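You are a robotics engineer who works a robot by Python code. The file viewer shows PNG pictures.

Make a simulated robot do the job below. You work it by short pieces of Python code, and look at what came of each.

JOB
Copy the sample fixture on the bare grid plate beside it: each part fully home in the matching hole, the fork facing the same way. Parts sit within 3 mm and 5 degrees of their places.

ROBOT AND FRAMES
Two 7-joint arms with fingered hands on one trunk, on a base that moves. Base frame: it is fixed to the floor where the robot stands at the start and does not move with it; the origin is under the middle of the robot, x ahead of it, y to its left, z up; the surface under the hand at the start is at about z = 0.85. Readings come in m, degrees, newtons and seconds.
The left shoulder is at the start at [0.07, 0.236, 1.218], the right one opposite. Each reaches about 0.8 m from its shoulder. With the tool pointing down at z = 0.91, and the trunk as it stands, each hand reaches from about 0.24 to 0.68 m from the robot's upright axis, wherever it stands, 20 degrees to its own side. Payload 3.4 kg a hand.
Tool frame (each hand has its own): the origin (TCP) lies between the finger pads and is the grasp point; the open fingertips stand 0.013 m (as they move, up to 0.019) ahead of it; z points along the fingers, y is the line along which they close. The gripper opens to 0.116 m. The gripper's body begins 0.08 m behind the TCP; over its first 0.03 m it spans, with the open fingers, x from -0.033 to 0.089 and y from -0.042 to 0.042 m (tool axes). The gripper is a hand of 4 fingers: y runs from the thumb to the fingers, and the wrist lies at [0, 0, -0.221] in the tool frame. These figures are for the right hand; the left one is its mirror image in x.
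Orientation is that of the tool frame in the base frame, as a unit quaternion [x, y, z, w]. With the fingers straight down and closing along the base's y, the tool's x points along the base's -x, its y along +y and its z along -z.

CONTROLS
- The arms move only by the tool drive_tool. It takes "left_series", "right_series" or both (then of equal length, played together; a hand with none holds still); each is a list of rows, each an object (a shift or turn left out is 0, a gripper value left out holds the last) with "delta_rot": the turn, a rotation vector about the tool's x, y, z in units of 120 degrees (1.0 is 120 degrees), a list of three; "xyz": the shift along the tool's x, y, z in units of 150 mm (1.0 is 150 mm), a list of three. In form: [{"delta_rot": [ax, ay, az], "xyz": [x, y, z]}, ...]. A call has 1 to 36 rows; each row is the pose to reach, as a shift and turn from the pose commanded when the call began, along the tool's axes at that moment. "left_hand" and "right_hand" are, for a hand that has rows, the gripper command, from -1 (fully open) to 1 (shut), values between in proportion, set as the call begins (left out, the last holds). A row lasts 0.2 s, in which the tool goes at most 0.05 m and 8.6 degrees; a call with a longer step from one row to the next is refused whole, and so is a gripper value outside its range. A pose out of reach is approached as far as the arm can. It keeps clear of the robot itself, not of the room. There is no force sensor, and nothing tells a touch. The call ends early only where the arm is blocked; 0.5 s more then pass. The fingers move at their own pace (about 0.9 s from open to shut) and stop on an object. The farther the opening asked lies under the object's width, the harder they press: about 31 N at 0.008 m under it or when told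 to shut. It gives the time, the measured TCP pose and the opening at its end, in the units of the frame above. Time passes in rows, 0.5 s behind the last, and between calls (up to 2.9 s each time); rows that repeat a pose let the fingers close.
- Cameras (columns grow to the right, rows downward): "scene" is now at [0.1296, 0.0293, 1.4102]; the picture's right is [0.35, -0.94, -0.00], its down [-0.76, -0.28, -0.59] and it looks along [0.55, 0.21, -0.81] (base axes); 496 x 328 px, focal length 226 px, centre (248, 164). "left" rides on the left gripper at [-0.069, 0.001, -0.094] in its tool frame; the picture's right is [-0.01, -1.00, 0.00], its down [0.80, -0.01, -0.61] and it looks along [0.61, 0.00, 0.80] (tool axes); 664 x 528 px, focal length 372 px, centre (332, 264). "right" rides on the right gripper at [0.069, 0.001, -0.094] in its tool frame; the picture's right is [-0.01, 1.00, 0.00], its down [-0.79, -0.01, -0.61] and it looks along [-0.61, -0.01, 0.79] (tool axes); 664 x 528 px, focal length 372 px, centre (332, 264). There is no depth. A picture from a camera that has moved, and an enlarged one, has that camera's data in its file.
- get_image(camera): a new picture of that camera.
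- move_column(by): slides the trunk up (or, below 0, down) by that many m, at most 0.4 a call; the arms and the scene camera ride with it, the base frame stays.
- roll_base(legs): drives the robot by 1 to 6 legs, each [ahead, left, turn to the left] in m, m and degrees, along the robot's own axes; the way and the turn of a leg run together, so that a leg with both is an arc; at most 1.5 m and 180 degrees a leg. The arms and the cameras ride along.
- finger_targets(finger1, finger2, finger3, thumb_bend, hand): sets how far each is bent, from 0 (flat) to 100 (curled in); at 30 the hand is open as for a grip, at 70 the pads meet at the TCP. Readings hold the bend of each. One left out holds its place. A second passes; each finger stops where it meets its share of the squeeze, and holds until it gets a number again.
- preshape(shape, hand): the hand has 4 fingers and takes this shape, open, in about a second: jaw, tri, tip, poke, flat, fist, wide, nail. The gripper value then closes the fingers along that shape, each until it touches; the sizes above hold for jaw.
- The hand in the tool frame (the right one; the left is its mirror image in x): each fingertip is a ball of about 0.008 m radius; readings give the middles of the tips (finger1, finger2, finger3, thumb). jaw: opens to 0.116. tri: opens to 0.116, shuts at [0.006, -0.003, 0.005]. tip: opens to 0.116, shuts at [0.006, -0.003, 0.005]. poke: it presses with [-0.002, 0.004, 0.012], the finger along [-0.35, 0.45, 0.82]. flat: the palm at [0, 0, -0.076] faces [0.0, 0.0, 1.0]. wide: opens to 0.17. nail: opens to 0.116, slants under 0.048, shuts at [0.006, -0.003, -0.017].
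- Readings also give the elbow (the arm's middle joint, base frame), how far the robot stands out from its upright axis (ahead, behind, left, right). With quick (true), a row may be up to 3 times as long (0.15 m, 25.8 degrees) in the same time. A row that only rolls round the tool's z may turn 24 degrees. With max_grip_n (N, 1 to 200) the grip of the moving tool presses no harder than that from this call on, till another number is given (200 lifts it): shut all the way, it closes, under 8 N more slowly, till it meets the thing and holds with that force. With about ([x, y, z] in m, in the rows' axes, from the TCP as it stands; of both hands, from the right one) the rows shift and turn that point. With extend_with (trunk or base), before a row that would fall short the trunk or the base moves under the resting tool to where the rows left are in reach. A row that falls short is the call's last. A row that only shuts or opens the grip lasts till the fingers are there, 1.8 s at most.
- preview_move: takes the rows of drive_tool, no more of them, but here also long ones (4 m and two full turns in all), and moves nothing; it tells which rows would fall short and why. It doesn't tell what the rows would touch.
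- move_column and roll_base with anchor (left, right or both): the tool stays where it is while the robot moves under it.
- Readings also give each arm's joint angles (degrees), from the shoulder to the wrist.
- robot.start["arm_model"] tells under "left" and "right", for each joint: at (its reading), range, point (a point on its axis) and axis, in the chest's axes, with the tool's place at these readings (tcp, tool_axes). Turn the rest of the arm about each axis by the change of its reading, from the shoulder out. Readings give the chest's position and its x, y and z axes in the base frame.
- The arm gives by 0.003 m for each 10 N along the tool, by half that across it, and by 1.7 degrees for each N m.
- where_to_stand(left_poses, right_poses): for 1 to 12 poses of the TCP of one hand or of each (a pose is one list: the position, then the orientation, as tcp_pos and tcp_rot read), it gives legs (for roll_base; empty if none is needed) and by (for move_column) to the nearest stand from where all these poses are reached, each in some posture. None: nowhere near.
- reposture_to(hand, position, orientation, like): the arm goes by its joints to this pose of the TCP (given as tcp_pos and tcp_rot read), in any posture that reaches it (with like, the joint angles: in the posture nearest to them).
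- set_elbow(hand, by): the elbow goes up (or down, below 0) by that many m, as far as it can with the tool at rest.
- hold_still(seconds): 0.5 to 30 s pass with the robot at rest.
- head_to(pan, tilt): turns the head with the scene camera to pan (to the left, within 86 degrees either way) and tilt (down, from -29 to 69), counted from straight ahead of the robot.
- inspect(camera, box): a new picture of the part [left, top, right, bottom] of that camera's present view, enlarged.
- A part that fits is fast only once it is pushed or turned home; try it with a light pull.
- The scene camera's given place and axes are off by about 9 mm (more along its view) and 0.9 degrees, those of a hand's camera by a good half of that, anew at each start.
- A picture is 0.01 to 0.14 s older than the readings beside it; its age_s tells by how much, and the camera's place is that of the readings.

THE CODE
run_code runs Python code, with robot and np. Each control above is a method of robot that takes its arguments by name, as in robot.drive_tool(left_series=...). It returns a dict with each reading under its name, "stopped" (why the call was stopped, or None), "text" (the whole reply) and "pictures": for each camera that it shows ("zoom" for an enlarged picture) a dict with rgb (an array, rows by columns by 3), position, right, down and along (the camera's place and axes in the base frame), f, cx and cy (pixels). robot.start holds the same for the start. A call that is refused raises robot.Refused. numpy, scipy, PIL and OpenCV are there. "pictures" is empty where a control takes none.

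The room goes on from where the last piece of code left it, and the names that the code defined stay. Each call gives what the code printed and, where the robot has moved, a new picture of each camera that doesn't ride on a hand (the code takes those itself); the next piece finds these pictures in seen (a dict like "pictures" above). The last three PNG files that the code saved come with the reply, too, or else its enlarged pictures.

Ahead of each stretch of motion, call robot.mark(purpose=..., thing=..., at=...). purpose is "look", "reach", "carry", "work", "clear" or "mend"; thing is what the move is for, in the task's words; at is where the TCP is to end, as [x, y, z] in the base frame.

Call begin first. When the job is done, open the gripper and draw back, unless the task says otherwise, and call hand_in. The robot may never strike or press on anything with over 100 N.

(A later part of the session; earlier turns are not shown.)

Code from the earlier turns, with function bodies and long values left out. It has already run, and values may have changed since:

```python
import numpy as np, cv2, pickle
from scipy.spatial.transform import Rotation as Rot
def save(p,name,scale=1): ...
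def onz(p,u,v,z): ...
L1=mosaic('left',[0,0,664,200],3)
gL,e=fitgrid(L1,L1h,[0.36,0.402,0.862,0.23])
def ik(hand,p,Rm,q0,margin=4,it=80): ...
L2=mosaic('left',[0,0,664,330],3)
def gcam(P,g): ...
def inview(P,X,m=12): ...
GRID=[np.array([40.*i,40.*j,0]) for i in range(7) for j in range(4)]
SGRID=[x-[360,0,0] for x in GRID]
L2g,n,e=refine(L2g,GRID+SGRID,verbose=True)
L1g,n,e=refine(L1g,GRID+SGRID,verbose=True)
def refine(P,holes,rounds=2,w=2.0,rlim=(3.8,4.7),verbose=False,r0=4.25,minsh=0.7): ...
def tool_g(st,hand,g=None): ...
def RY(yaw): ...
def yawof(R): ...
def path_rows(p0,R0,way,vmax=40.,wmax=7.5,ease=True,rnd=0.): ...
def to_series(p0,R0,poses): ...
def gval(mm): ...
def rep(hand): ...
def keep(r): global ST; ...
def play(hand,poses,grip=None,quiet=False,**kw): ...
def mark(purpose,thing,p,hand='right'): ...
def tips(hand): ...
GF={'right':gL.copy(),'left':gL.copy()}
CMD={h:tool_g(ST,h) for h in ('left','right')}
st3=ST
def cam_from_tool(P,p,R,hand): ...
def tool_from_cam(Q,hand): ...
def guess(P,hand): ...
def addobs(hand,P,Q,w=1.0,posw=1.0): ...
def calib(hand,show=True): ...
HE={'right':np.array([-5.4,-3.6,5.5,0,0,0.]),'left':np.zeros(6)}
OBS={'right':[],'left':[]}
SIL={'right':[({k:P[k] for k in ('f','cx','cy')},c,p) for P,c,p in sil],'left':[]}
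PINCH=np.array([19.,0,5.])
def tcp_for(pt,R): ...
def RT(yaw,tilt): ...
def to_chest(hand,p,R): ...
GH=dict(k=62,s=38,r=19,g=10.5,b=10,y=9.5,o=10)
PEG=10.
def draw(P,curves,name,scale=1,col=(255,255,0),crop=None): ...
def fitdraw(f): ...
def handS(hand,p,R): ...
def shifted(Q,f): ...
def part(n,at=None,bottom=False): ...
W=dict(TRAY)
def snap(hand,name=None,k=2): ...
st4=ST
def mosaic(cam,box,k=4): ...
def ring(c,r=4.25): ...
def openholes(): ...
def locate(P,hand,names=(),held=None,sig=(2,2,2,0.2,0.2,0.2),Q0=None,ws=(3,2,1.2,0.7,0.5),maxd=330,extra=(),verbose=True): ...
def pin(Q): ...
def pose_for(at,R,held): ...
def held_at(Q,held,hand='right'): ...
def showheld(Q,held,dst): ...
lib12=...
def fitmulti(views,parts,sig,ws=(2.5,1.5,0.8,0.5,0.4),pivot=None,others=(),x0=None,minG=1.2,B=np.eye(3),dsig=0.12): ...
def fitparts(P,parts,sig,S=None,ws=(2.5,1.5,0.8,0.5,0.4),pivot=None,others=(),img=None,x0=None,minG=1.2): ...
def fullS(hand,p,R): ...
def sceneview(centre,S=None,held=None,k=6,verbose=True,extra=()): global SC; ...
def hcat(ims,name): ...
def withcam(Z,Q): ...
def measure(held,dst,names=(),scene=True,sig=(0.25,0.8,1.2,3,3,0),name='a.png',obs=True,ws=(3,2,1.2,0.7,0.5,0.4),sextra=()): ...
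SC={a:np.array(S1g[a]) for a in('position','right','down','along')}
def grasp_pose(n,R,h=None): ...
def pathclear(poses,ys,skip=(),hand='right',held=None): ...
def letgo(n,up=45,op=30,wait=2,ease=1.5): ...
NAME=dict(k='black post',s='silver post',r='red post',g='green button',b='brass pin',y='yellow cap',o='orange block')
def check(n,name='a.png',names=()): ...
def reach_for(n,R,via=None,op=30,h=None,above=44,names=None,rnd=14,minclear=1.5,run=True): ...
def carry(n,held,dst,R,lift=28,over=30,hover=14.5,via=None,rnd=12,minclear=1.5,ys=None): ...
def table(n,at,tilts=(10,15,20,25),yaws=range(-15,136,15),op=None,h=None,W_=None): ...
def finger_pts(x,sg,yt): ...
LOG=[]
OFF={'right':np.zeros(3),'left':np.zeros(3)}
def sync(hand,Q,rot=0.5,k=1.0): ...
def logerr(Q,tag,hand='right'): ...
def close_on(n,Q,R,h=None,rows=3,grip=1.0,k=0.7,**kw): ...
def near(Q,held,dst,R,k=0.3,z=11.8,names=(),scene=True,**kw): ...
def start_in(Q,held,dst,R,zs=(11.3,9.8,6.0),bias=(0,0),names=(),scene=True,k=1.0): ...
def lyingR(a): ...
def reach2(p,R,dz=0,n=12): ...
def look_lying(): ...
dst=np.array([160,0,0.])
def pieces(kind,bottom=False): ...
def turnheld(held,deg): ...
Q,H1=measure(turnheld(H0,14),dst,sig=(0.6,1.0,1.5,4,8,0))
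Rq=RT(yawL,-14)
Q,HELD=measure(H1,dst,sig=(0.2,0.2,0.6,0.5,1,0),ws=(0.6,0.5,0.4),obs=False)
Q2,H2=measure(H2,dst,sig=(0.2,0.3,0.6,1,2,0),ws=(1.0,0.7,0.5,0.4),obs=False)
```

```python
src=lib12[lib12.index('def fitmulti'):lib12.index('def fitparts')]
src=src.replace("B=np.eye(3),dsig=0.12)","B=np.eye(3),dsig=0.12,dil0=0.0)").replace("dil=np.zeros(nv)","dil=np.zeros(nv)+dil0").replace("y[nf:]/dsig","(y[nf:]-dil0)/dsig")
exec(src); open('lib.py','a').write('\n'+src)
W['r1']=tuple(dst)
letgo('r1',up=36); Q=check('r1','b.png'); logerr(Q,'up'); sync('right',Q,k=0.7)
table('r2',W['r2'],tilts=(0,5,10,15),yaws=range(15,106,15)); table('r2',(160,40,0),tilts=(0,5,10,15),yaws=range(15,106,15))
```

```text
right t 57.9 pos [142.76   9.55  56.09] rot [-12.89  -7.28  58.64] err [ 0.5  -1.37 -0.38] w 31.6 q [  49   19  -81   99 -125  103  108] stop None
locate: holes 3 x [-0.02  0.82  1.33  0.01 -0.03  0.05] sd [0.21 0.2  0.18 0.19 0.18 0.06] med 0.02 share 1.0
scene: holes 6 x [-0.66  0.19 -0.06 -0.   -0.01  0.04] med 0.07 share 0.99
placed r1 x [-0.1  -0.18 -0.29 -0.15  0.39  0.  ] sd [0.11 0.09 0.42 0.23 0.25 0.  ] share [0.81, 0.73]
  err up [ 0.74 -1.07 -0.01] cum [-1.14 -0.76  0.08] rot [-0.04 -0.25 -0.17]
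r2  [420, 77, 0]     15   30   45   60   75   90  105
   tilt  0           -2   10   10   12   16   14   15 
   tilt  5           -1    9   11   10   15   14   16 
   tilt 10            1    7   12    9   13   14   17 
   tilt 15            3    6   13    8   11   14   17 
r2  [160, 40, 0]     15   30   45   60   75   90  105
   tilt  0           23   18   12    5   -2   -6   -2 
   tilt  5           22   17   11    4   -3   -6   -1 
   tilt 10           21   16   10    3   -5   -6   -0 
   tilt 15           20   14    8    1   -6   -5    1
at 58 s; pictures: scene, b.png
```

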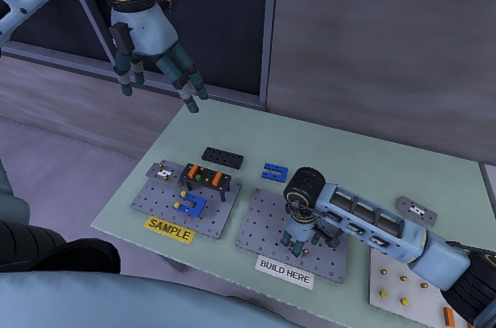

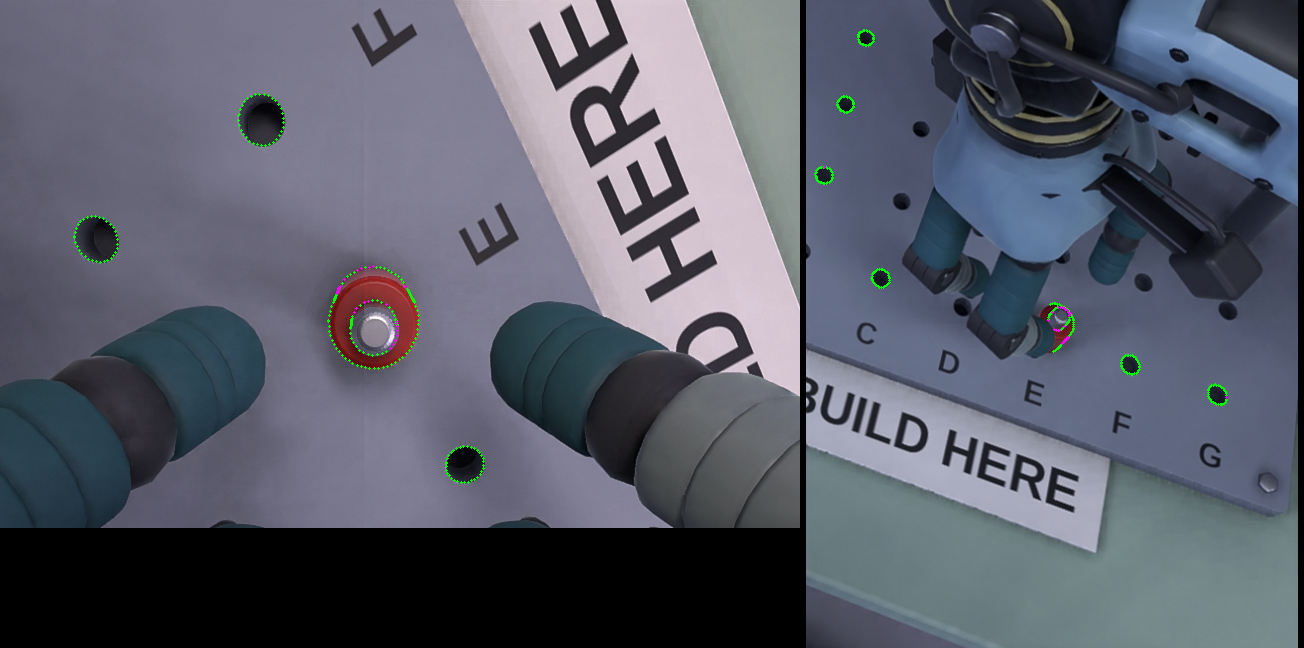

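```python
Rr=RT(45,0); GH['r']=17
Q=reach_for('r2',Rr,via=[(tcp_for((255,-10,66),Rr),Rr)],names=['g','b2','b3'],above=46); logerr(Q,'pick r2')
```

```text
rows 10 clear (np.float64(7.0), 'r2', 10)
right t 61.3 pos [406.17  87.37  21.19] rot [ 0.14  0.22 44.89] err [-0.39 -3.57 -0.81] w 31.6 q [  40   61  -67   98 -116   71   81] stop None
locate: holes 0 x [-0.78  0.23 -0.05 -0.03  0.17  0.09] sd [0.06 0.05 0.2  0.14 0.15 0.07] med 0.1 share 0.81
pinch off [-0.01 -1.27 16.02] rot err [-0.05  0.15 -0.19]
  err pick r2 [-0.01 -1.27 -0.98] cum [-1.36 -1.71 -0.9 ] rot [-0.05  0.15 -0.19]
at 61 s; pictures: scene, a.png
```

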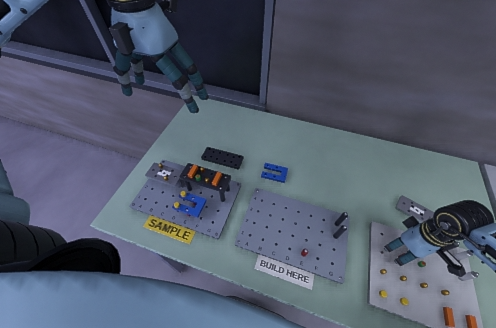

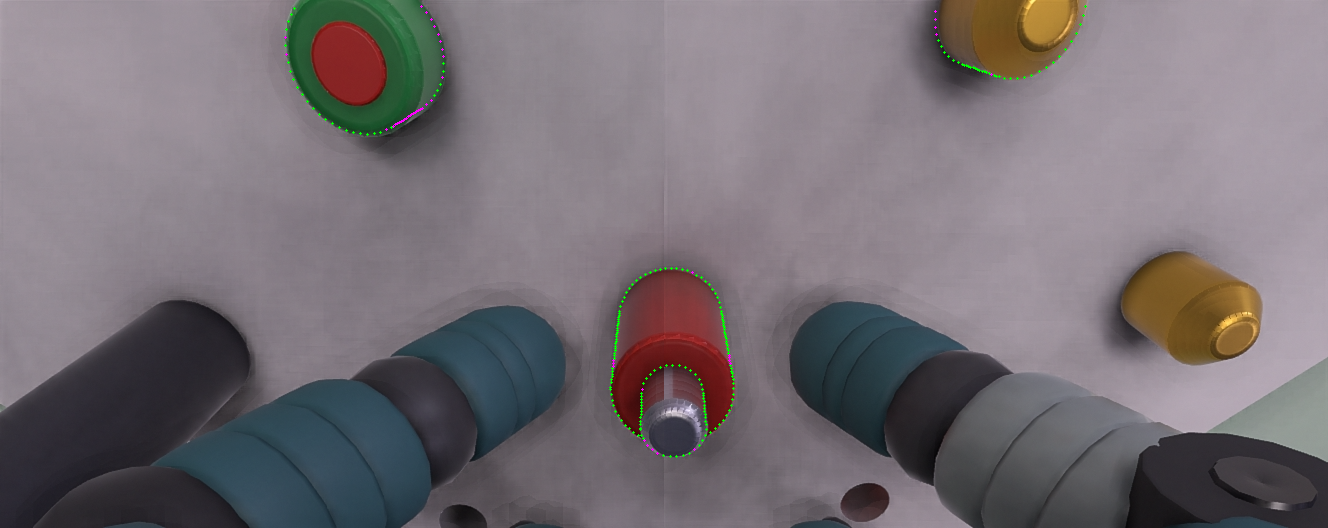

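```python
def close_on(n,Q,R,h=None,rows=3,grip=1.0,k=0.8,names=(),**kw):
    global DIL
    sync('right',Q,k=k); g=grasp_pose(n,R,h)
    play('right',[g]*rows,grip=grip,quiet=True,**kw); print('tips',tips('right')[[0,3]].round(1).tolist())
    P=mosaic('right',[0,0,664,264],2); p,R_=CMD['right']; Qc=cam_from_tool(P,p,R_,'right')
    Q2,f=locate(P,'right',[n]+list(names),Q0=Qc,sig=(1,1,1,.2,.2,.2),maxd=220,ws=(2,1.2,0.7,0.5)); p,R_=tool_from_cam(Q2,'right')
    Z=withcam(mosaic('right',[230,60,440,264],3),Q2)
    f=fitmulti([(Z,handS('right',p,R_))],[part(n)],(0.3,0.3,0.1,1,1,0),ws=(1.0,0.7,0.5,0.4),dsig=0.2); DIL=float(f['dil'][0])
    print('gripped x',f['x'].round(2),'dil',round(DIL,3),'share',round(f['share'],2),'pinch off',(pin(Q2)-np.array(W[n])).round(2))
    hcat([draw(Z,fitdraw(f),None)],'c.png')
    return (pieces(n[0],True),R_.T@(f['R']@np.array(W[n])+f['t']+[0,0,0.8]-p),R_.T@f['R'])
def measure(held,dst,names=(),scene=True,sig=(0.25,0.8,1.2,3,3,0),name='a.png',obs=False,ws=(2.0,1.2,0.7,0.5,0.4),sextra=(),dsig=0.035):
    "locate the right camera, and the held part by both cameras"
    global LASTP
    P=mosaic('right',[0,0,664,330],2); Q,f=locate(P,'right',names,held=held); p,R=tool_from_cam(Q,'right')
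    Z=withcam(mosaic('right',[230,0,440,264],3),Q); views=[(Z,handS('right',p,R))]; hp=(held[0],p+R@held[1],R@held[2]); fs=None; d0=[DIL]; ds=[dsig]
    if scene:
        S=fullS('right',p,R); N,fs=sceneview(np.array(dst,float)+[0,0,10],S,hp,extra=sextra)
        if fs is not None and fs['share']>0.6: views.append((N,S)); d0.append(-0.03); ds.append(0.1)
    a=hp[2][:,2]; ey=R[:,1]-a*(a@R[:,1]); ey/=np.linalg.norm(ey); B=np.stack([np.cross(ey,a),ey,a],1)
    piv=hp[1]+a*((p+R@PINCH-hp[1])@a)
    cands=[fitmulti(views,[hp],sig,ws=w,pivot=piv,B=B,dil0=np.array(d0),dsig=np.array(ds)) for w in (ws,ws[2:])]
    g=max(cands,key=lambda g:g['share']); nb=g['R']@hp[1]+g['t']; nR=g['R']@hp[2]
    new=(held[0],R.T@(nb-p),R.T@nR)
    print('held: x',g['x'].round(2),'sd',g['sd'].round(2),'dil',g['dil'].round(2),'share',[round(v['share'],2) for v in g['V']],'pinch in part',((PINCH-new[1])@new[2]).round(2))
    showheld(Q,new,dst); LASTP=(Q,Z,views,g)
    ims=[draw(Z,fitdraw(g['V'][0]),None)]
    if fs is not None: ims.append(draw(N,fitdraw(fs)+(fitdraw(g['V'][1]) if len(views)>1 else []),None,1.2))
    else: ims.append(draw(Q,fitdraw(f) if f else [],None,0.7))
    hcat(ims,name)
    return Q,new
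HELD=close_on('r2',Q,Rr,names=['k3','b1','b2','g']); dst=np.array([160,40,0.])
if carry('r2',HELD,dst,Rr,lift=38,via=[pose_for((330,20,44),Rr,HELD),pose_for((235,-8,52),Rr,HELD),pose_for((185,12,52),Rr,HELD)],over=42,hover=17,rnd=15):
    Q,HELD=measure(HELD,dst,names=['r1'],sig=(0.5,1.2,1.0,3,3,0)); logerr(Q,'hover E2')
```

```text
tips [[18.9, 16.7, 4.7], [18.3, -16.5, 4.3]]
locate: holes 0 x [ 0.   -0.48 -0.09  0.38 -0.25  0.07] sd [0.03 0.03 0.1  0.09 0.09 0.03] med 0.07 share 0.87
gripped x [-0.12  0.05  0.    0.31  0.53  0.  ] dil 0.053 share 0.96 pinch off [-0.04  0.43 17.12]
rows 12 clear (np.float64(14.9), 'k3', 2)
right t 66.3 pos [146.08  56.04  36.89] rot [-0.69  0.19 45.14] err [-0.39  2.08 -1.2 ] w 8.4 q [  45   26  -76   99 -130   89  113] stop None
locate: holes 4 x [0.03 0.12 0.39 0.13 0.11 0.11] sd [0.09 0.05 0.12 0.1  0.1  0.05] med 0.06 share 0.91
scene: holes 10 x [-0.85  0.19 -0.14 -0.02 -0.02  0.03] med 0.06 share 0.98
held: x [-0.98 -0.66 -0.09 -0.7  -0.34  0.  ] sd [0.11 0.04 0.26 0.2  0.28 0.  ] dil [0.04 0.01] share [0.92, 0.7] pinch in part [-1.23  0.7  16.4 ]
base [ 1.33  1.81 15.8 ] tip [1.35 1.92 5.8 ] lean deg [-0.1  -0.59]
  err hover E2 [ 0.15  1.87 -1.1 ] cum [-1.22  0.42 -1.81] rot [-0.15  0.16  0.12]
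at 66 s; pictures: scene, c.png, a.png
```

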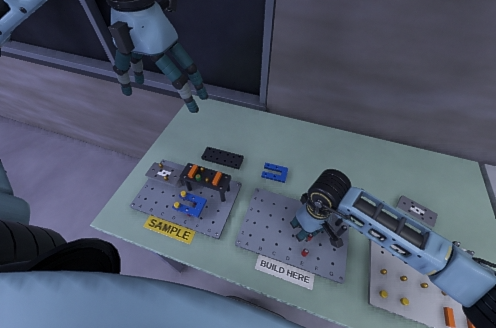

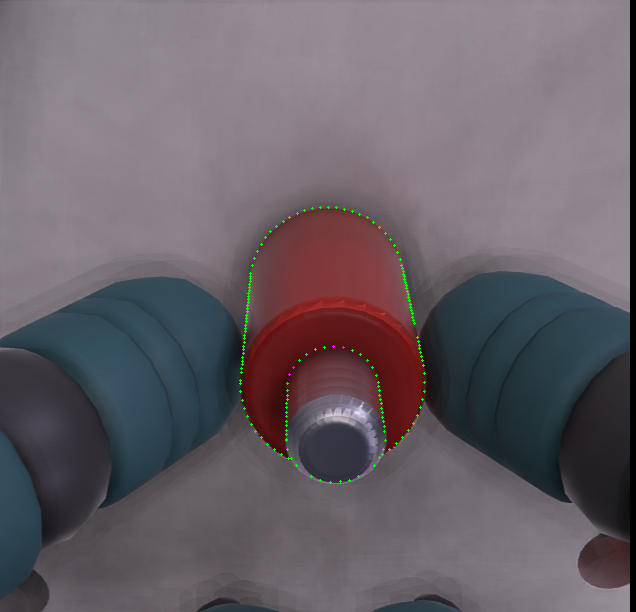

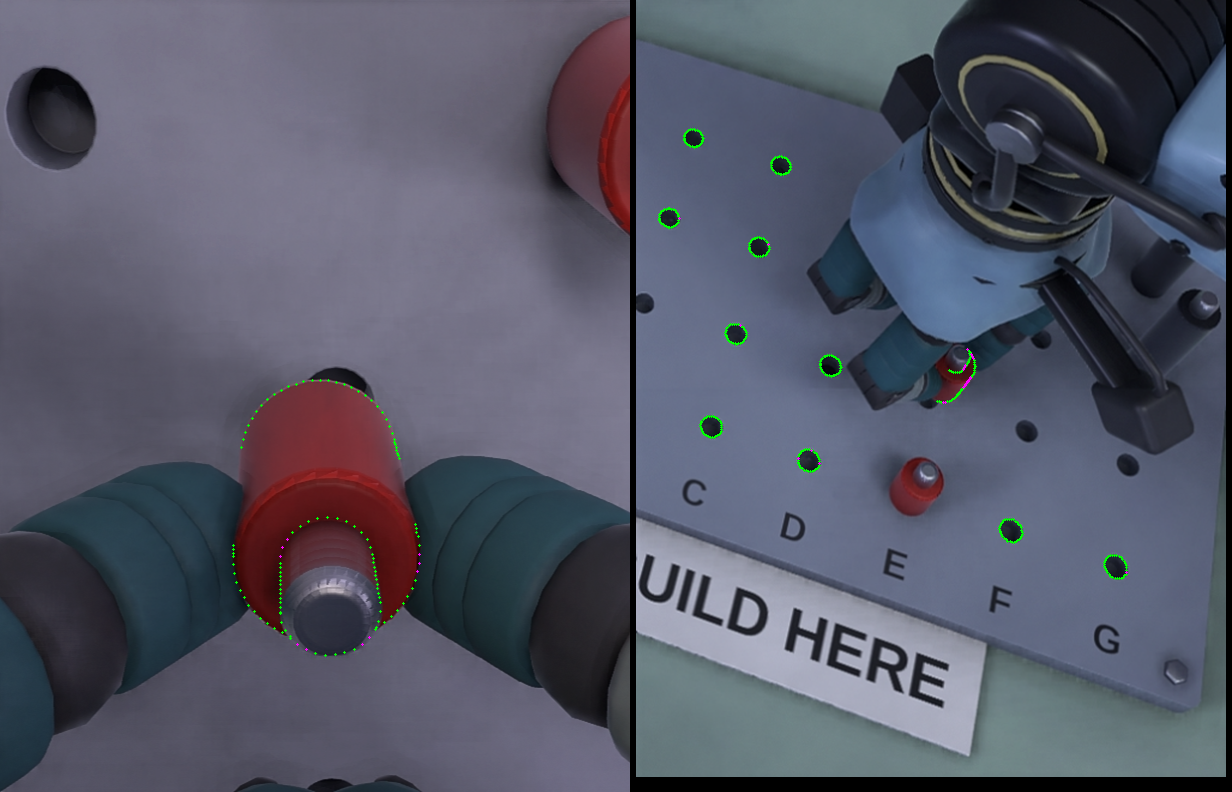

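```python
MEAN={'right':np.array([-1.5,0.2,-0.3]),'left':np.zeros(3)}
def sync_mix(hand,Q,k):
    "new offset: the usual one plus k of what this picture shows beyond it"
    sync(hand,Q); m=OFF[hand].copy(); new=MEAN[hand]+k*(m-MEAN[hand]); CMD[hand]=(CMD[hand][0]+new-m,CMD[hand][1]); OFF[hand]=new
def near(Q,held,dst,R,k=0.5,z=11.8,names=(),scene=True,**kw):
    sync_mix('right',Q,k); d=np.array(dst,float)
    play('right',[pose_for(d+[0,0,z+1.5],R,held),pose_for(d+[0,0,z],R,held)],quiet=True)
    Q2,h2=measure(held,dst,names=names,scene=scene,sig=(0.25,0.3,0.5,1,1.5,0),ws=(1.2,0.8,0.6,0.5,0.4),**kw); logerr(Q2,'near'); return Q2,h2
def start_in(Q,held,dst,R,zs=(11.2,9.6,6.5),names=(),scene=True,k=1.0,**kw):
    sync('right',Q,k=k); d=np.array(dst,float)
    play('right',[pose_for(d+[0,0,z],R,held) for z in zs],quiet=True)
    Q2,h2=measure(held,dst,names=names,scene=scene,sig=(0.25,0.3,0.5,1.5,2.5,0),ws=(1.5,1.0,0.6,0.5,0.4),**kw); logerr(Q2,'in'); b,a=held_at(Q2,h2); b=b-d
    ok=b[2]<zs[-1]+0.9 and np.hypot(*(b-a*PEG*0.8)[:2])<0.9 and np.degrees(np.hypot(*a[:2]))<3.5
    return Q2,h2,ok
def seat(n,Q2,held0,held,dst,R,depth=-2.2,names=(),scene=True,**kw):
    d=np.array(dst,float); mark('work',NAME[n[0]],pose_for(d,R,held0)[0])
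    e=(LOG[-1][2]-OFF['right'])*[0.6,0.6,0]
    play('right',[pose_for(d-e+[0,0,z],R,held0) for z in (3,0,depth)],quiet=True)
    Q3,h3=measure(held,dst,names=names,scene=scene,sig=(0.25,0.3,0.6,1.5,2.5,0),ws=(1.5,1.0,0.6,0.5,0.4),**kw); logerr(Q3,'seat'); b,a=held_at(Q3,h3); b=b-d
    ok=abs(b[2])<1.2 and np.hypot(*b[:2])<1.0 and np.degrees(np.hypot(*a[:2]))<2.5
    if ok: W[n]=tuple(d)
    return Q3,h3,ok
Q,HELD=near(Q,HELD,dst,Rr,names=['r1'])
b,a=held_at(Q,HELD)
if np.hypot(*(b-PEG*a-dst)[:2])<1.6:
    Q2,H2,ok=start_in(Q,HELD,dst,Rr,names=['r1'],name='b.png'); print('in',ok)
    if ok:
        Q3,H3,ok=seat('r2',Q2,HELD,H2,dst,Rr,names=['r1'],name='c.png'); print('seated',ok)
```

```text
locate: holes 4 x [-0.13 -0.62  0.85  0.11  0.03  0.1 ] sd [0.08 0.05 0.12 0.1  0.1  0.05] med 0.06 share 0.93
scene: holes 9 x [-0.82  0.18 -0.11 -0.02 -0.02  0.03] med 0.06 share 0.99
held: x [-0.04 -0.03  0.12  0.05 -0.24  0.  ] sd [0.1  0.04 0.23 0.2  0.26 0.  ] dil [ 0.04 -0.  ] share [0.92, 0.7] pinch in part [-1.27  0.71 16.28]
base [ 0.61  0.62 13.13] tip [0.63 0.65 3.13] lean deg [-0.15 -0.19]
  err near [0.52 0.57 1.2 ] cum [-0.84  0.88  0.15] rot [ 0.06 -0.35 -0.35]
locate: holes 3 x [-0.31 -0.89  1.13  0.07  0.09  0.08] sd [0.07 0.04 0.12 0.1  0.1  0.06] med 0.06 share 0.91
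scene: holes 9 x [-0.79  0.15 -0.11 -0.03 -0.03  0.03] med 0.06 share 0.99
held: x [ 0.02 -0.03  0.01  0.14 -0.61  0.  ] sd [0.1  0.05 0.23 0.21 0.26 0.  ] dil [ 0.04 -0.02] share [0.91, 0.69] pinch in part [-1.28  0.67 16.25]
base [-0.01 -0.05  5.97] tip [-0.06  0.02 -4.03] lean deg [ 0.33 -0.41]
  err in [ 0.08 -0.2  -0.54] cum [-0.76  0.68 -0.39] rot [ 0.08 -0.2   0.1 ]
in True
locate: holes 3 x [-0.3   0.19  0.51  0.06  0.13  0.1 ] sd [0.06 0.04 0.12 0.1  0.1  0.06] med 0.06 share 0.92
scene: holes 9 x [-0.84  0.37 -0.15 -0.03 -0.02  0.04] med 0.06 share 0.99
held: x [ 0.09 -0.21  0.29  0.08 -0.02  0.  ] sd [0.1  0.04 0.25 0.2  0.28 0.  ] dil [ 0.04 -0.02] share [0.93, 0.59] pinch in part [-1.36  0.46 15.96]
base [-0.52 -0.11 -0.2 ] tip [ -0.58  -0.04 -10.2 ] lean deg [ 0.36 -0.39]
  err seat [-0.46 -0.59  1.69] cum [-1.3   0.3   1.84] rot [ 0.1  -0.25  0.18]
seated True
at 69 s; pictures: scene, a.png, b.png, c.png
```

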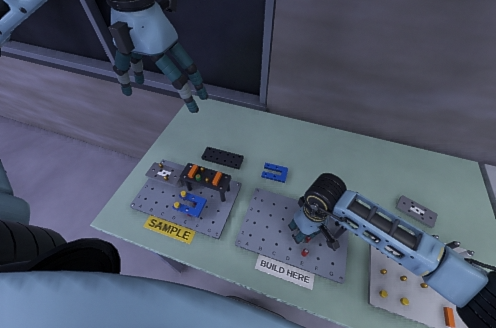

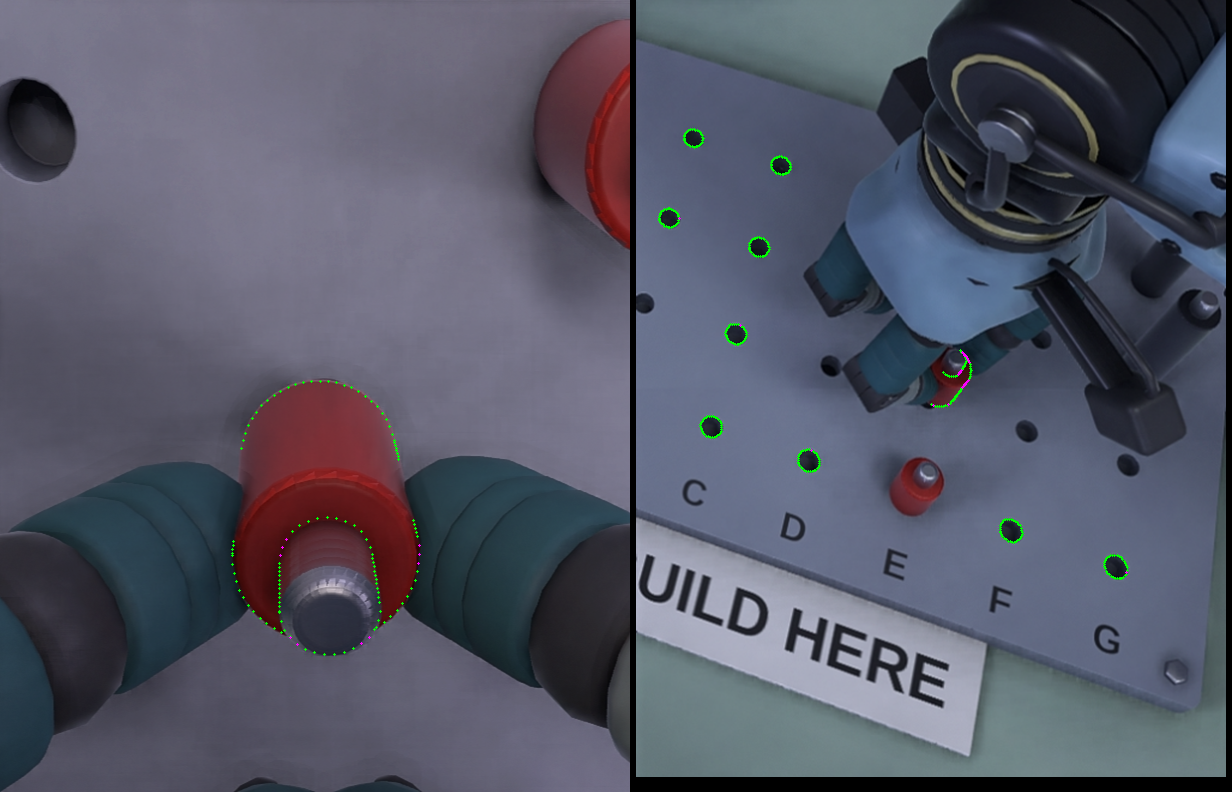

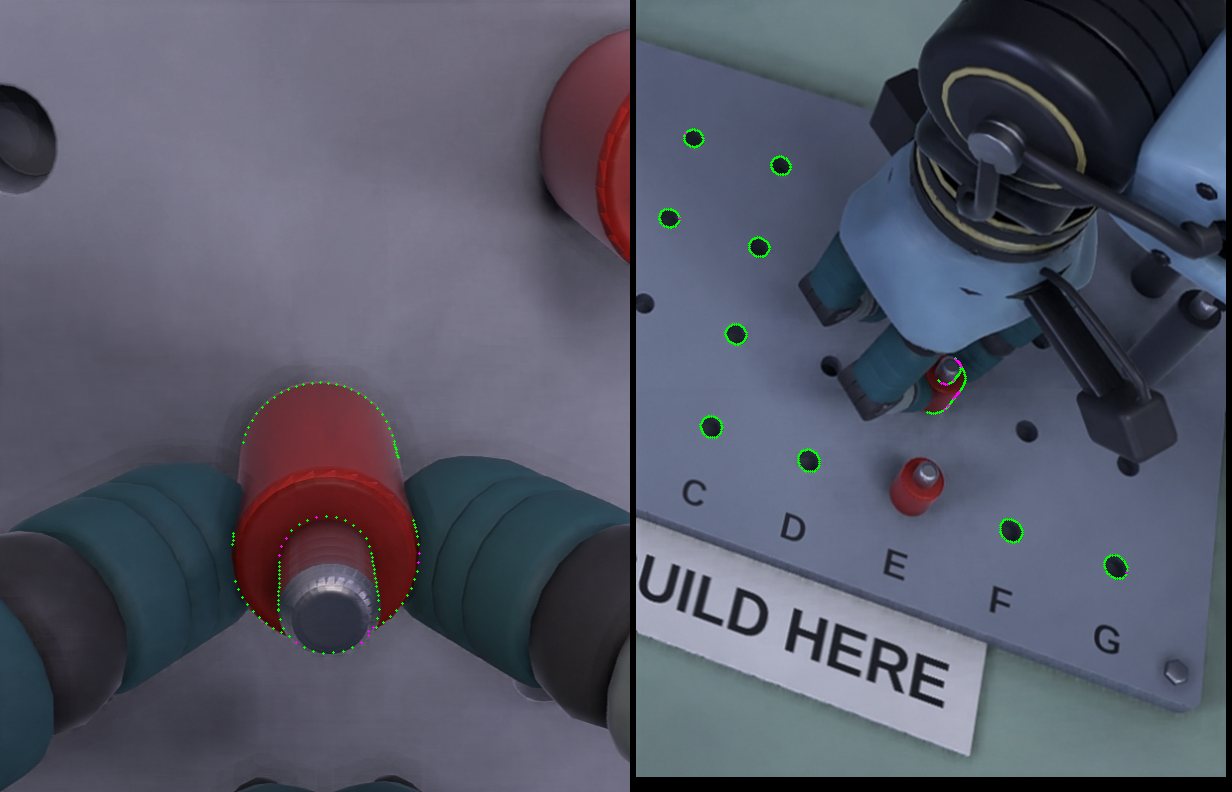

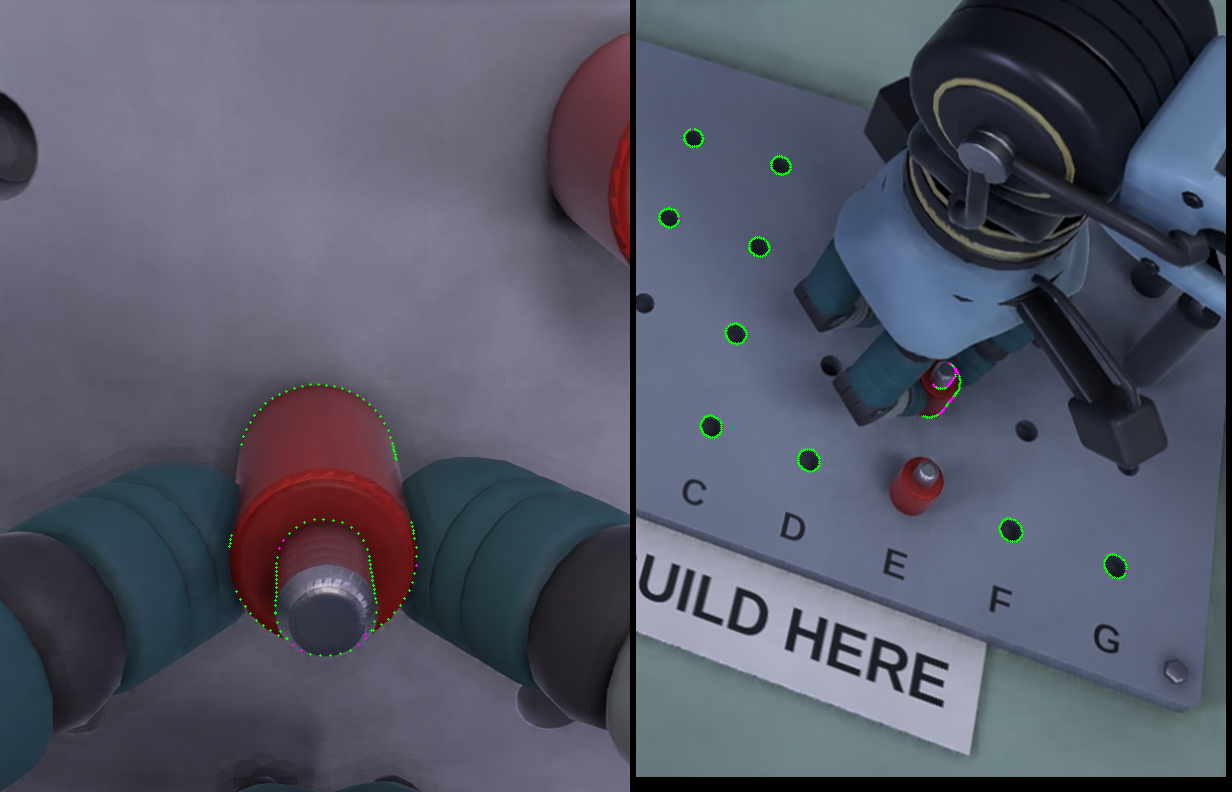

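```python
letgo('r2',up=38); Q=check('r2','b.png',names=['r1']); logerr(Q,'up'); sync_mix('right',Q,0.5)
K={k:L2[k] for k in('f','cx','cy')}
SIL['left']=[(K,(-19,66,5),[(345,515),(300,522),(262,545),(385,527),(415,555),(432,585),(436,615)]),(K,(-19,-66,5),[(1645,525),(1605,535),(1575,565),(1557,600),(1555,625),(1690,535),(1730,555)]),
 (K,(19,66,5),[(455,808),(490,815),(512,840),(521,870),(520,895),(415,815)]),(K,(19,-66,5),[(1532,815),(1497,822),(1475,845),(1465,875),(1465,900),(1570,822)])]
GF['left']=GF['right'].copy()
OBS['left']=[]; addobs('left',L1,L1g,1,0.0)
PL=mosaic('left',[0,0,664,264],3); QL=guess(PL,'left')
QL,n,e=refine(QL,GRID+SGRID,w=6,rounds=1,minsh=0.4) ; print(n,e)
if QL is not None:
    QL,n,e=refine(QL,GRID+SGRID,verbose=True); addobs('left',PL,QL)
addobs('left',L2,L2g,0.6)
x,g=calib('left'); print(GF['right'][:3]*1000,np.degrees(GF['right'][3]))
def reachdz(hand,p,R,dz,q0=None):
    a,b=to_chest(hand,np.array(p,float)-[0,0,dz],R); q,e=ik(hand,a,b,ST[hand+'_joint angles'] if q0 is None else q0,5,200); return q.round(0).astype(int).tolist(),round(float(e)*1000,1)
for dz in(-50,-70,-110):
    print('dz',dz)
    for nme,p in[('fork',(-2,243,-1)),('fork put',(160,20,36)),('fork over',(160,20,70)),('black',(-191,243,-1)),('black put',(180,100,82)),('black over',(180,100,120))]: print('  ',nme,reachdz('left',p,RY(-90),dz))
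    print('   gray',reachdz('right',(477,251,-1),RY(71),dz),reachdz('right',(40,80,57),RY(90),dz),'y1',reachdz('right',tcp_for((370,-32.5,9),RT(60,5)),RT(60,5),dz))
```

```text
right t 70.2 pos [144.38  53.96  56.99] rot [-1.39  0.27 45.3 ] err [-0.84 -0.42  0.33] w 28.9 q [  46   26  -74  102 -128   92  114] stop None
locate: holes 4 x [ 0.78 -0.53  1.45  0.07  0.1   0.09] sd [0.1  0.08 0.11 0.09 0.09 0.05] med 0.05 share 0.92
scene: holes 10 x [-0.81  0.15 -0.1  -0.02 -0.02  0.03] med 0.06 share 0.99
placed r2 x [-0.28 -0.17  0.23  0.22 -0.03  0.  ] sd [0.08 0.08 0.24 0.19 0.19 0.  ] share [0.94, 0.79]
  err up [ 0.36 -0.67 -0.42] cum [-0.47  0.21 -0.27] rot [ 0.1  -0.17  0.12]
6 6.152651723870396
Traceback (most recent call last):
  File "code69", line 11, in <module>
    QL,n,e=refine(QL,GRID+SGRID,verbose=True); addobs('left',PL,QL)
                                               ~~~~~~^^^^^^^^^^^^^^
TypeError: 'NoneType' object is not subscriptable
at 70 s; pictures: scene, b.png
```

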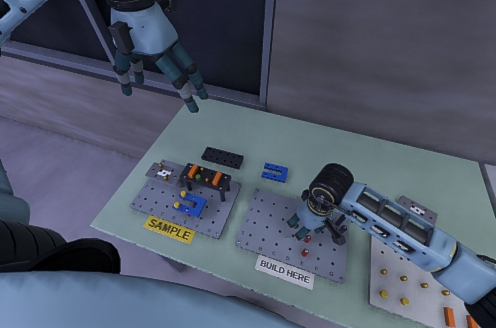

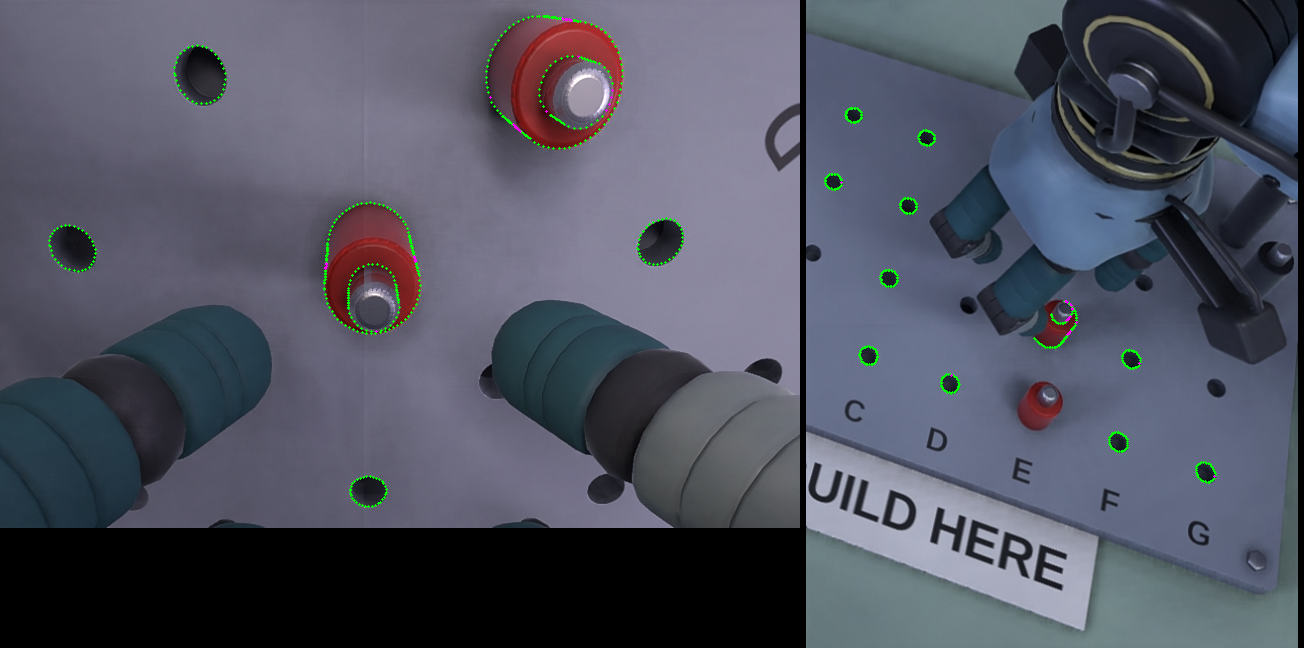

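```python
OBS['left']=[]; addobs('left',L1,L1g,1,0.0); addobs('left',L2,L2g,0.6)
x,g=calib('left'); HE['left']=x; GF['left']=g
QL=guess(PL,'left'); f=fitparts(QL,[ring(h) for h in GRID[:16]+SGRID[::4] if inview(QL,h,20)],(5,5,5,.3,.3,.3),None,ws=(8,5,3,1.5,0.8),pivot=(0,40,0)); print(f['x'],f['share']); QL=shifted(QL,f)
QL,n,e=refine(QL,GRID+SGRID,verbose=True,minsh=0.6); addobs('left',PL,QL)
x,g=calib('left'); HE['left']=x; GF['left']=g; print('right grid',GF['right'][:3]*1000,np.degrees(GF['right'][3]))
def reachdz(hand,p,R,dz,q0=None):
    a,b=to_chest(hand,np.array(p,float)-[0,0,dz],R); q,e=ik(hand,a,b,ST[hand+'_joint angles'] if q0 is None else q0,5,200); return q.round(0).astype(int).tolist(),round(float(e)*1000,1)
for dz in(-50,-70,-110):
    print('dz',dz)
    for nme,p in[('fork',(-2,243,-1)),('fork put',(160,20,36)),('fork over',(160,20,70)),('black',(-191,243,-1)),('black put',(180,100,82)),('black over',(180,100,120))]: print('  ',nme,reachdz('left',p,RY(-90),dz))
    print('   gray',reachdz('right',(477,251,-1),RY(71),dz),reachdz('right',(40,80,57),RY(90),dz),'y1',reachdz('right',tcp_for((370,-32.5,9),RT(60,5)),RT(60,5),dz))
```

```text
HE [-1.25 -0.03 -3.61  0.06 -0.84 -0.1 ] grid [356.82 392.72 861.37  12.73   8.01] sd [0.36 0.5  0.52 0.12 0.12 0.19 1.79 1.43 1.43 0.32 0.2 ]
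[[-0.   -0.    0.   -0.07  0.01  0.  ]
 [-0.    0.    0.   -0.03  0.04 -0.  ]]
[-0.141  -1.323   0.9257 -0.0998 -0.0234  0.1227] 0.8699690402476781
holes 22 rms 0.119 r 4.176
HE [-1.21 -0.07 -3.64  0.04 -0.87 -0.1 ] grid [356.12 392.79 861.93  12.82   8.01] sd [0.33 0.44 0.51 0.1  0.1  0.19 1.1  0.77 0.86 0.23 0.2 ]
[[-0.   -0.    0.   -0.05  0.01 -0.  ]
 [ 0.29  0.56 -0.32 -0.02  0.05 -0.06]
 [-0.17 -0.34  0.19 -0.03 -0.02  0.04]]
right grid [355.8455 394.3388 864.1097] 12.597710065677262
dz -50
   fork ([70, 8, -92, 43, 79, -72, 38], 0.0)
   fork put ([72, 3, -101, 91, 72, -79, 92], 0.0)
   fork over ([75, 4, -99, 94, 75, -82, 93], 0.1)
   black ([68, 34, -89, 55, 82, -70, 23], 0.2)
   black put ([77, -3, -95, 72, 79, -82, 77], 0.0)
   black over ([81, -2, -93, 75, 82, -85, 78], 0.0)
   gray ([63, 31, -67, 32, -110, 75, 17], 0.0) ([59, 6, -80, 85, -121, 93, 74], 0.0) y1 ([35, 79, -72, 131, -122, 65, 85], 0.0)
dz -70
   fork ([71, 10, -92, 48, 79, -74, 40], 0.1)
   fork put ([74, 4, -100, 93, 73, -80, 92], 0.2)
   fork over ([77, 5, -97, 96, 77, -83, 93], 0.1)
   black ([70, 36, -89, 58, 81, -73, 25], 0.1)
   black put ([79, -2, -94, 74, 80, -84, 78], 0.0)
   black over ([83, -2, -91, 76, 83, -87, 79], 0.0)
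   gray ([63, 34, -66, 38, -110, 78, 20], 0.1) ([60, 6, -78, 87, -120, 96, 75], 0.2) y1 ([36, 81, -70, 133, -119, 67, 85], 0.0)
dz -110
   fork ([75, 13, -90, 54, 80, -79, 43], 0.0)
   fork put ([78, 5, -97, 96, 77, -84, 94], 0.0)
   fork over ([81, 5, -94, 98, 81, -87, 94], 0.0)
   black ([73, 39, -88, 64, 82, -77, 27], 0.0)
   black put ([83, -2, -91, 76, 83, -87, 79], 0.0)
   black over ([86, -2, -89, 77, 86, -91, 79], 0.0)
   gray ([65, 38, -65, 46, -110, 83, 23], 0.2) ([64, 6, -75, 89, -117, 100, 77], 0.1) y1 ([39, 84, -65, 138, -112, 71, 84], 0.1)
at 70 s; pictures: none, as the robot has not moved
```

```python
FK=np.array([12.8,244.9,-14.]); FA=2.8
mark('reach','fork',FK+[0,0,13.5],'left')
r=robot.move_column(by=-0.07,anchor='right'); keep(r); rep('right')
CMD['left']=tool_g(ST,'left'); print(CMD['left'][0],yawof(CMD['left'][1]))
CMD['left']=(CMD['left'][0],Rot.from_matrix([CMD['left'][1],tool_g(st3,'left')[1],tool_g(st4,'left')[1]]).mean().as_matrix())
GH['y']=9.3
table('y1',W['y1'],tilts=(0,5,10,15),yaws=range(30,106,15),op=26)
W_=dict(W); W_['fork']=(160,20,25); table('y1',(128,0,37),tilts=(0,5,10,15),yaws=range(30,106,15),W_=W_,op=26)
W_['y1']=(128,0,37); table('y2',W['y2'],tilts=(0,5,10,15),yaws=range(30,106,15),W_=W_,op=26); table('y2',(128,40,37),tilts=(0,5,10,15),yaws=range(30,106,15),W_=W_,op=26)
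```

```text
right t 71.9 pos [143.85  53.88  57.09] rot [-1.39  0.27 45.3 ] err [-1.2   0.18  0.88] w 28.9 q [  51   27  -71  109 -122  101  117] stop None
[-188.7642   61.512   345.2652] [ 0.      0.     -0.7647]
y1  [370, -32, 0]    30   45   60   75   90  105
   tilt  0           -5   -3    6   13   10   13*
   tilt  5           -3   -1    8   13   10   12 
   tilt 10           -2*   1*   9*  14   11   11 
   tilt 15           -1*   3*  11*  15   11   10 
y1  [128, 0, 37]     30   45   60   75   90  105
   tilt  0            9   14   18   22   25   22 
   tilt  5            9   14   18   22   25   22 
   tilt 10            9   14   18   22   25   22 
   tilt 15            9   14   18   22   25   22 
y2  [420, -32, 0]    30   45   60   75   90  105
   tilt  0           -5   -3    6   12   10   13 
   tilt  5           -3   -1    8   13   10   12 
   tilt 10           -2    1    9   14   11   11 
   tilt 15           -1*   3   11   15   11   10 
y2  [128, 40, 37]    30   45   60   75   90  105
   tilt  0            9   13    6    2   -0    2 
   tilt  5            9   12    6    1   -0    2 
   tilt 10            9   11    5    1   -0    2 
   tilt 15            9   11    5    0   -0    3
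at 72 s; pictures: scene
```

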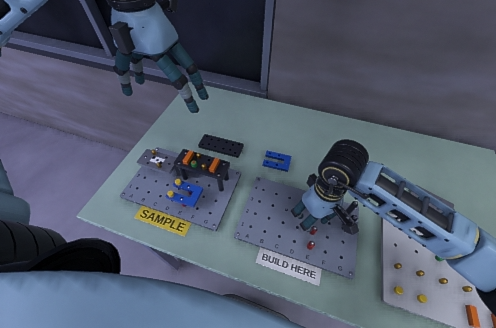

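```python
def resample(p0,R0,poses,n):
    P=[(p0,R0)]+list(poses); out=[]
    for t in np.linspace(0,len(poses),n+1)[1:]:
        i=min(int(np.floor(t)),len(poses)-1); f=t-i
        out.append((P[i][0]*(1-f)+P[i+1][0]*f,(Rot.from_rotvec(Rot.from_matrix(P[i+1][1]@P[i][1].T).as_rotvec()*f)).as_matrix()@P[i][1]))
    return out
def play2(pl,pr,gl=None,gr=None,check=True,**kw):
    n=max(len(pl),len(pr)); pl=resample(*CMD['left'],pl,n); pr=resample(*CMD['right'],pr,n)
    a=dict(left_series=to_series(*CMD['left'],pl),right_series=to_series(*CMD['right'],pr))
    t=robot.preview_move(**a)['text']
    if 'every row is in reach' not in t: print(t); return False
    if gl is not None: a['left_hand']=gl
    if gr is not None: a['right_hand']=gr
    r=robot.drive_tool(**a,**kw); keep(r); CMD['left']=pl[-1]; CMD['right']=pr[-1]; rep('left'); rep('right'); return True
Ry=RT(60,5); RF=RY(-90+FA)
pr=path_rows(*CMD['right'],[(tcp_for((240,-18,64),RT(52,2)),RT(52,2)),(tcp_for((370,-32.5,50),Ry),Ry)],rnd=15); print(pathclear(pr,[(23,23)]))
pl=path_rows(*CMD['left'],[(FK+[0,0,95],RF),(FK+[0,0,55],RF)],rnd=15); print(len(pl),len(pr))
mark('reach','fork',FK+[0,0,13.5],'left')
if play2(pl,pr,gval(80),gval(28)):
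    PL=snap('left'); save(PL,'a.png'); print(tips('left'))
```

```text
(np.float64(12.7), 'r1', 1)
14 7
left t 76.1 pos [ 12.06 242.24  43.67] rot [ -0.03  -0.25 -87.3 ] err [-0.74 -2.66  2.67] w 80.0 q [ 76  12 -90  55  80 -79  47] stop None
right t 76.1 pos [353.1  -24.04  57.79] rot [ 4.54  2.88 59.7 ] err [-0.89 -0.78  1.15] w 27.2 q [  37   85  -63  139 -112   71   85] stop None
[[-19.6  48.6   5.4]
 [ 19.   48.2   5.5]
 [ 19.4 -48.5   4.7]
 [-19.3 -48.5   4.9]]
at 76 s; pictures: scene, a.png
```

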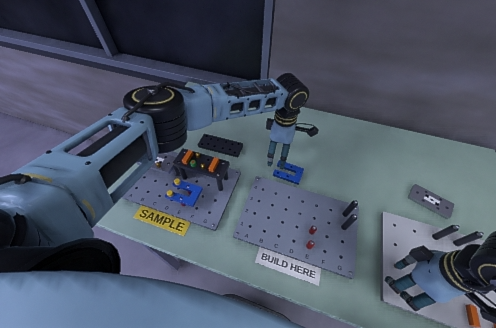

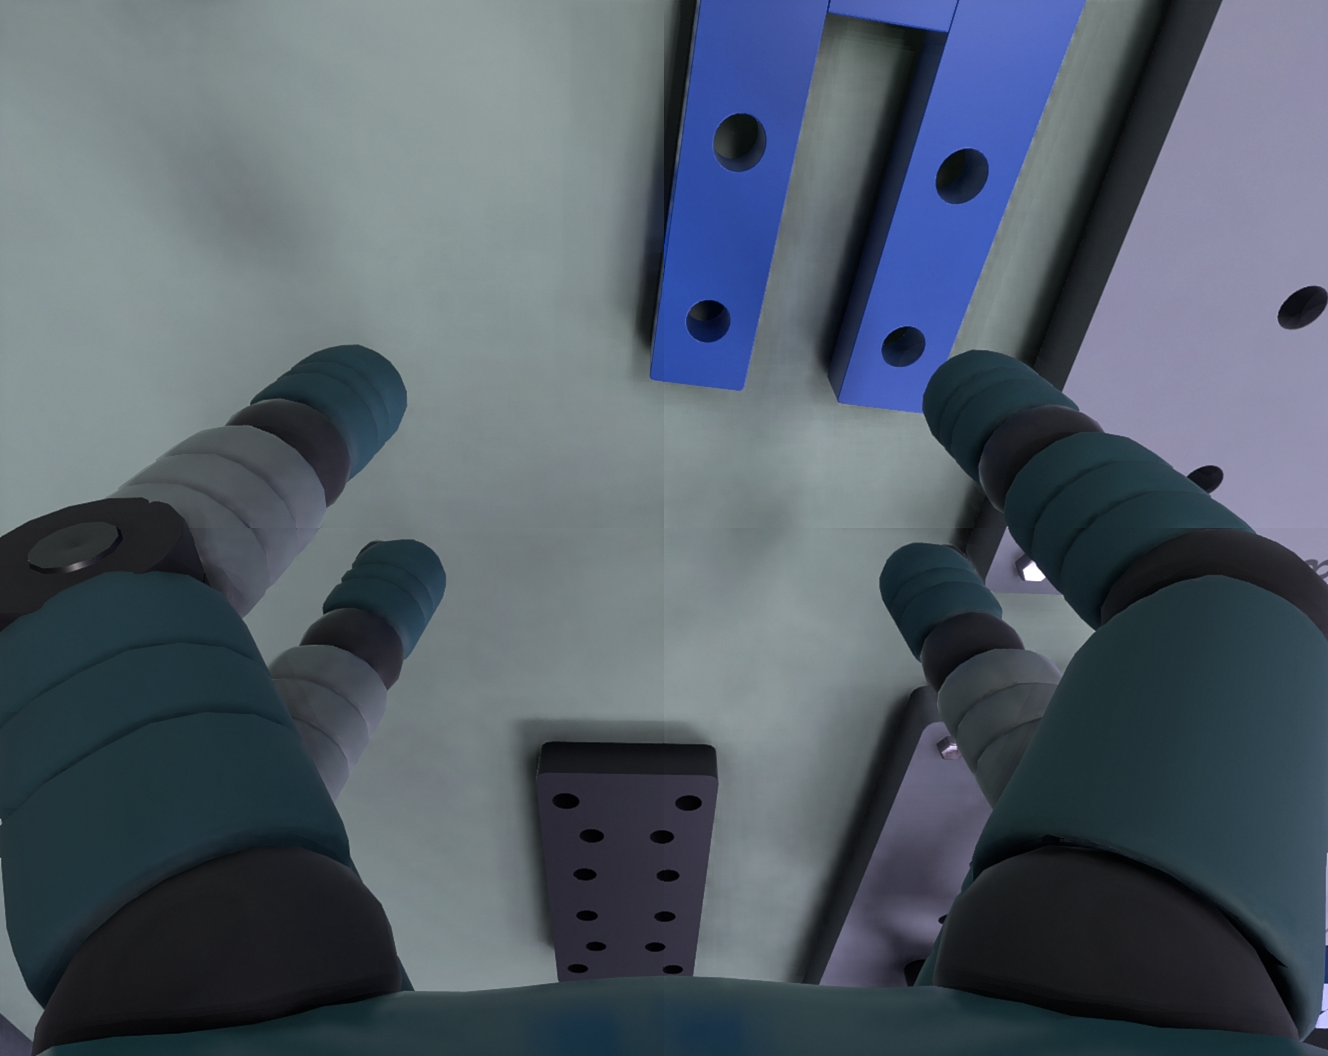

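```python
Qg=guess(PL,'left')
for uv in [(740,142),(962,175),(708,320),(903,346),(1302,307),(566,801),(688,802)]: print(uv,onz(Qg,*uv,-2 if uv[0]<1000 else 0).round(1))
def scenefull(box=(110,120,496,300),k=5):
    Z=mosaic('scene',list(box),k); Z['position']=SC['position']+(gcam(Z,gL)['position']-SC['given'])*[0,0,1]+[0.8,-0.2,0]
    for a in('right','down','along'): Z[a]=SC[a]
    Z2,n,e=refine(Z,[h for h,r in openholes() if h[2]==0 and h[0]<300]+SGRID,verbose=True,minsh=0.5,w=2.5); return Z2
Sg=scenefull(); save(Sg,'a.png')
print(ST['chest position'],ST['robot x, y, heading'])
```

```text
(740, 142) [ 61.7 230.5  -2. ]
(962, 175) [ 58.7 190.4  -2. ]
(708, 320) [ 29.7 233.2  -2. ]
(903, 346) [ 26.4 193.   -2. ]
(1302, 307) [ 39.4 117.8   0. ]
(566, 801) [-134.6  264.7   -2. ]
(688, 802) [-133.2  224.7   -2. ]
holes 36 rms 0.067 r 4.175
[0.0546, 0.2386, 1.2571] [0.0524, 0.2376, 12.0]
at 76 s; pictures: a.png
```

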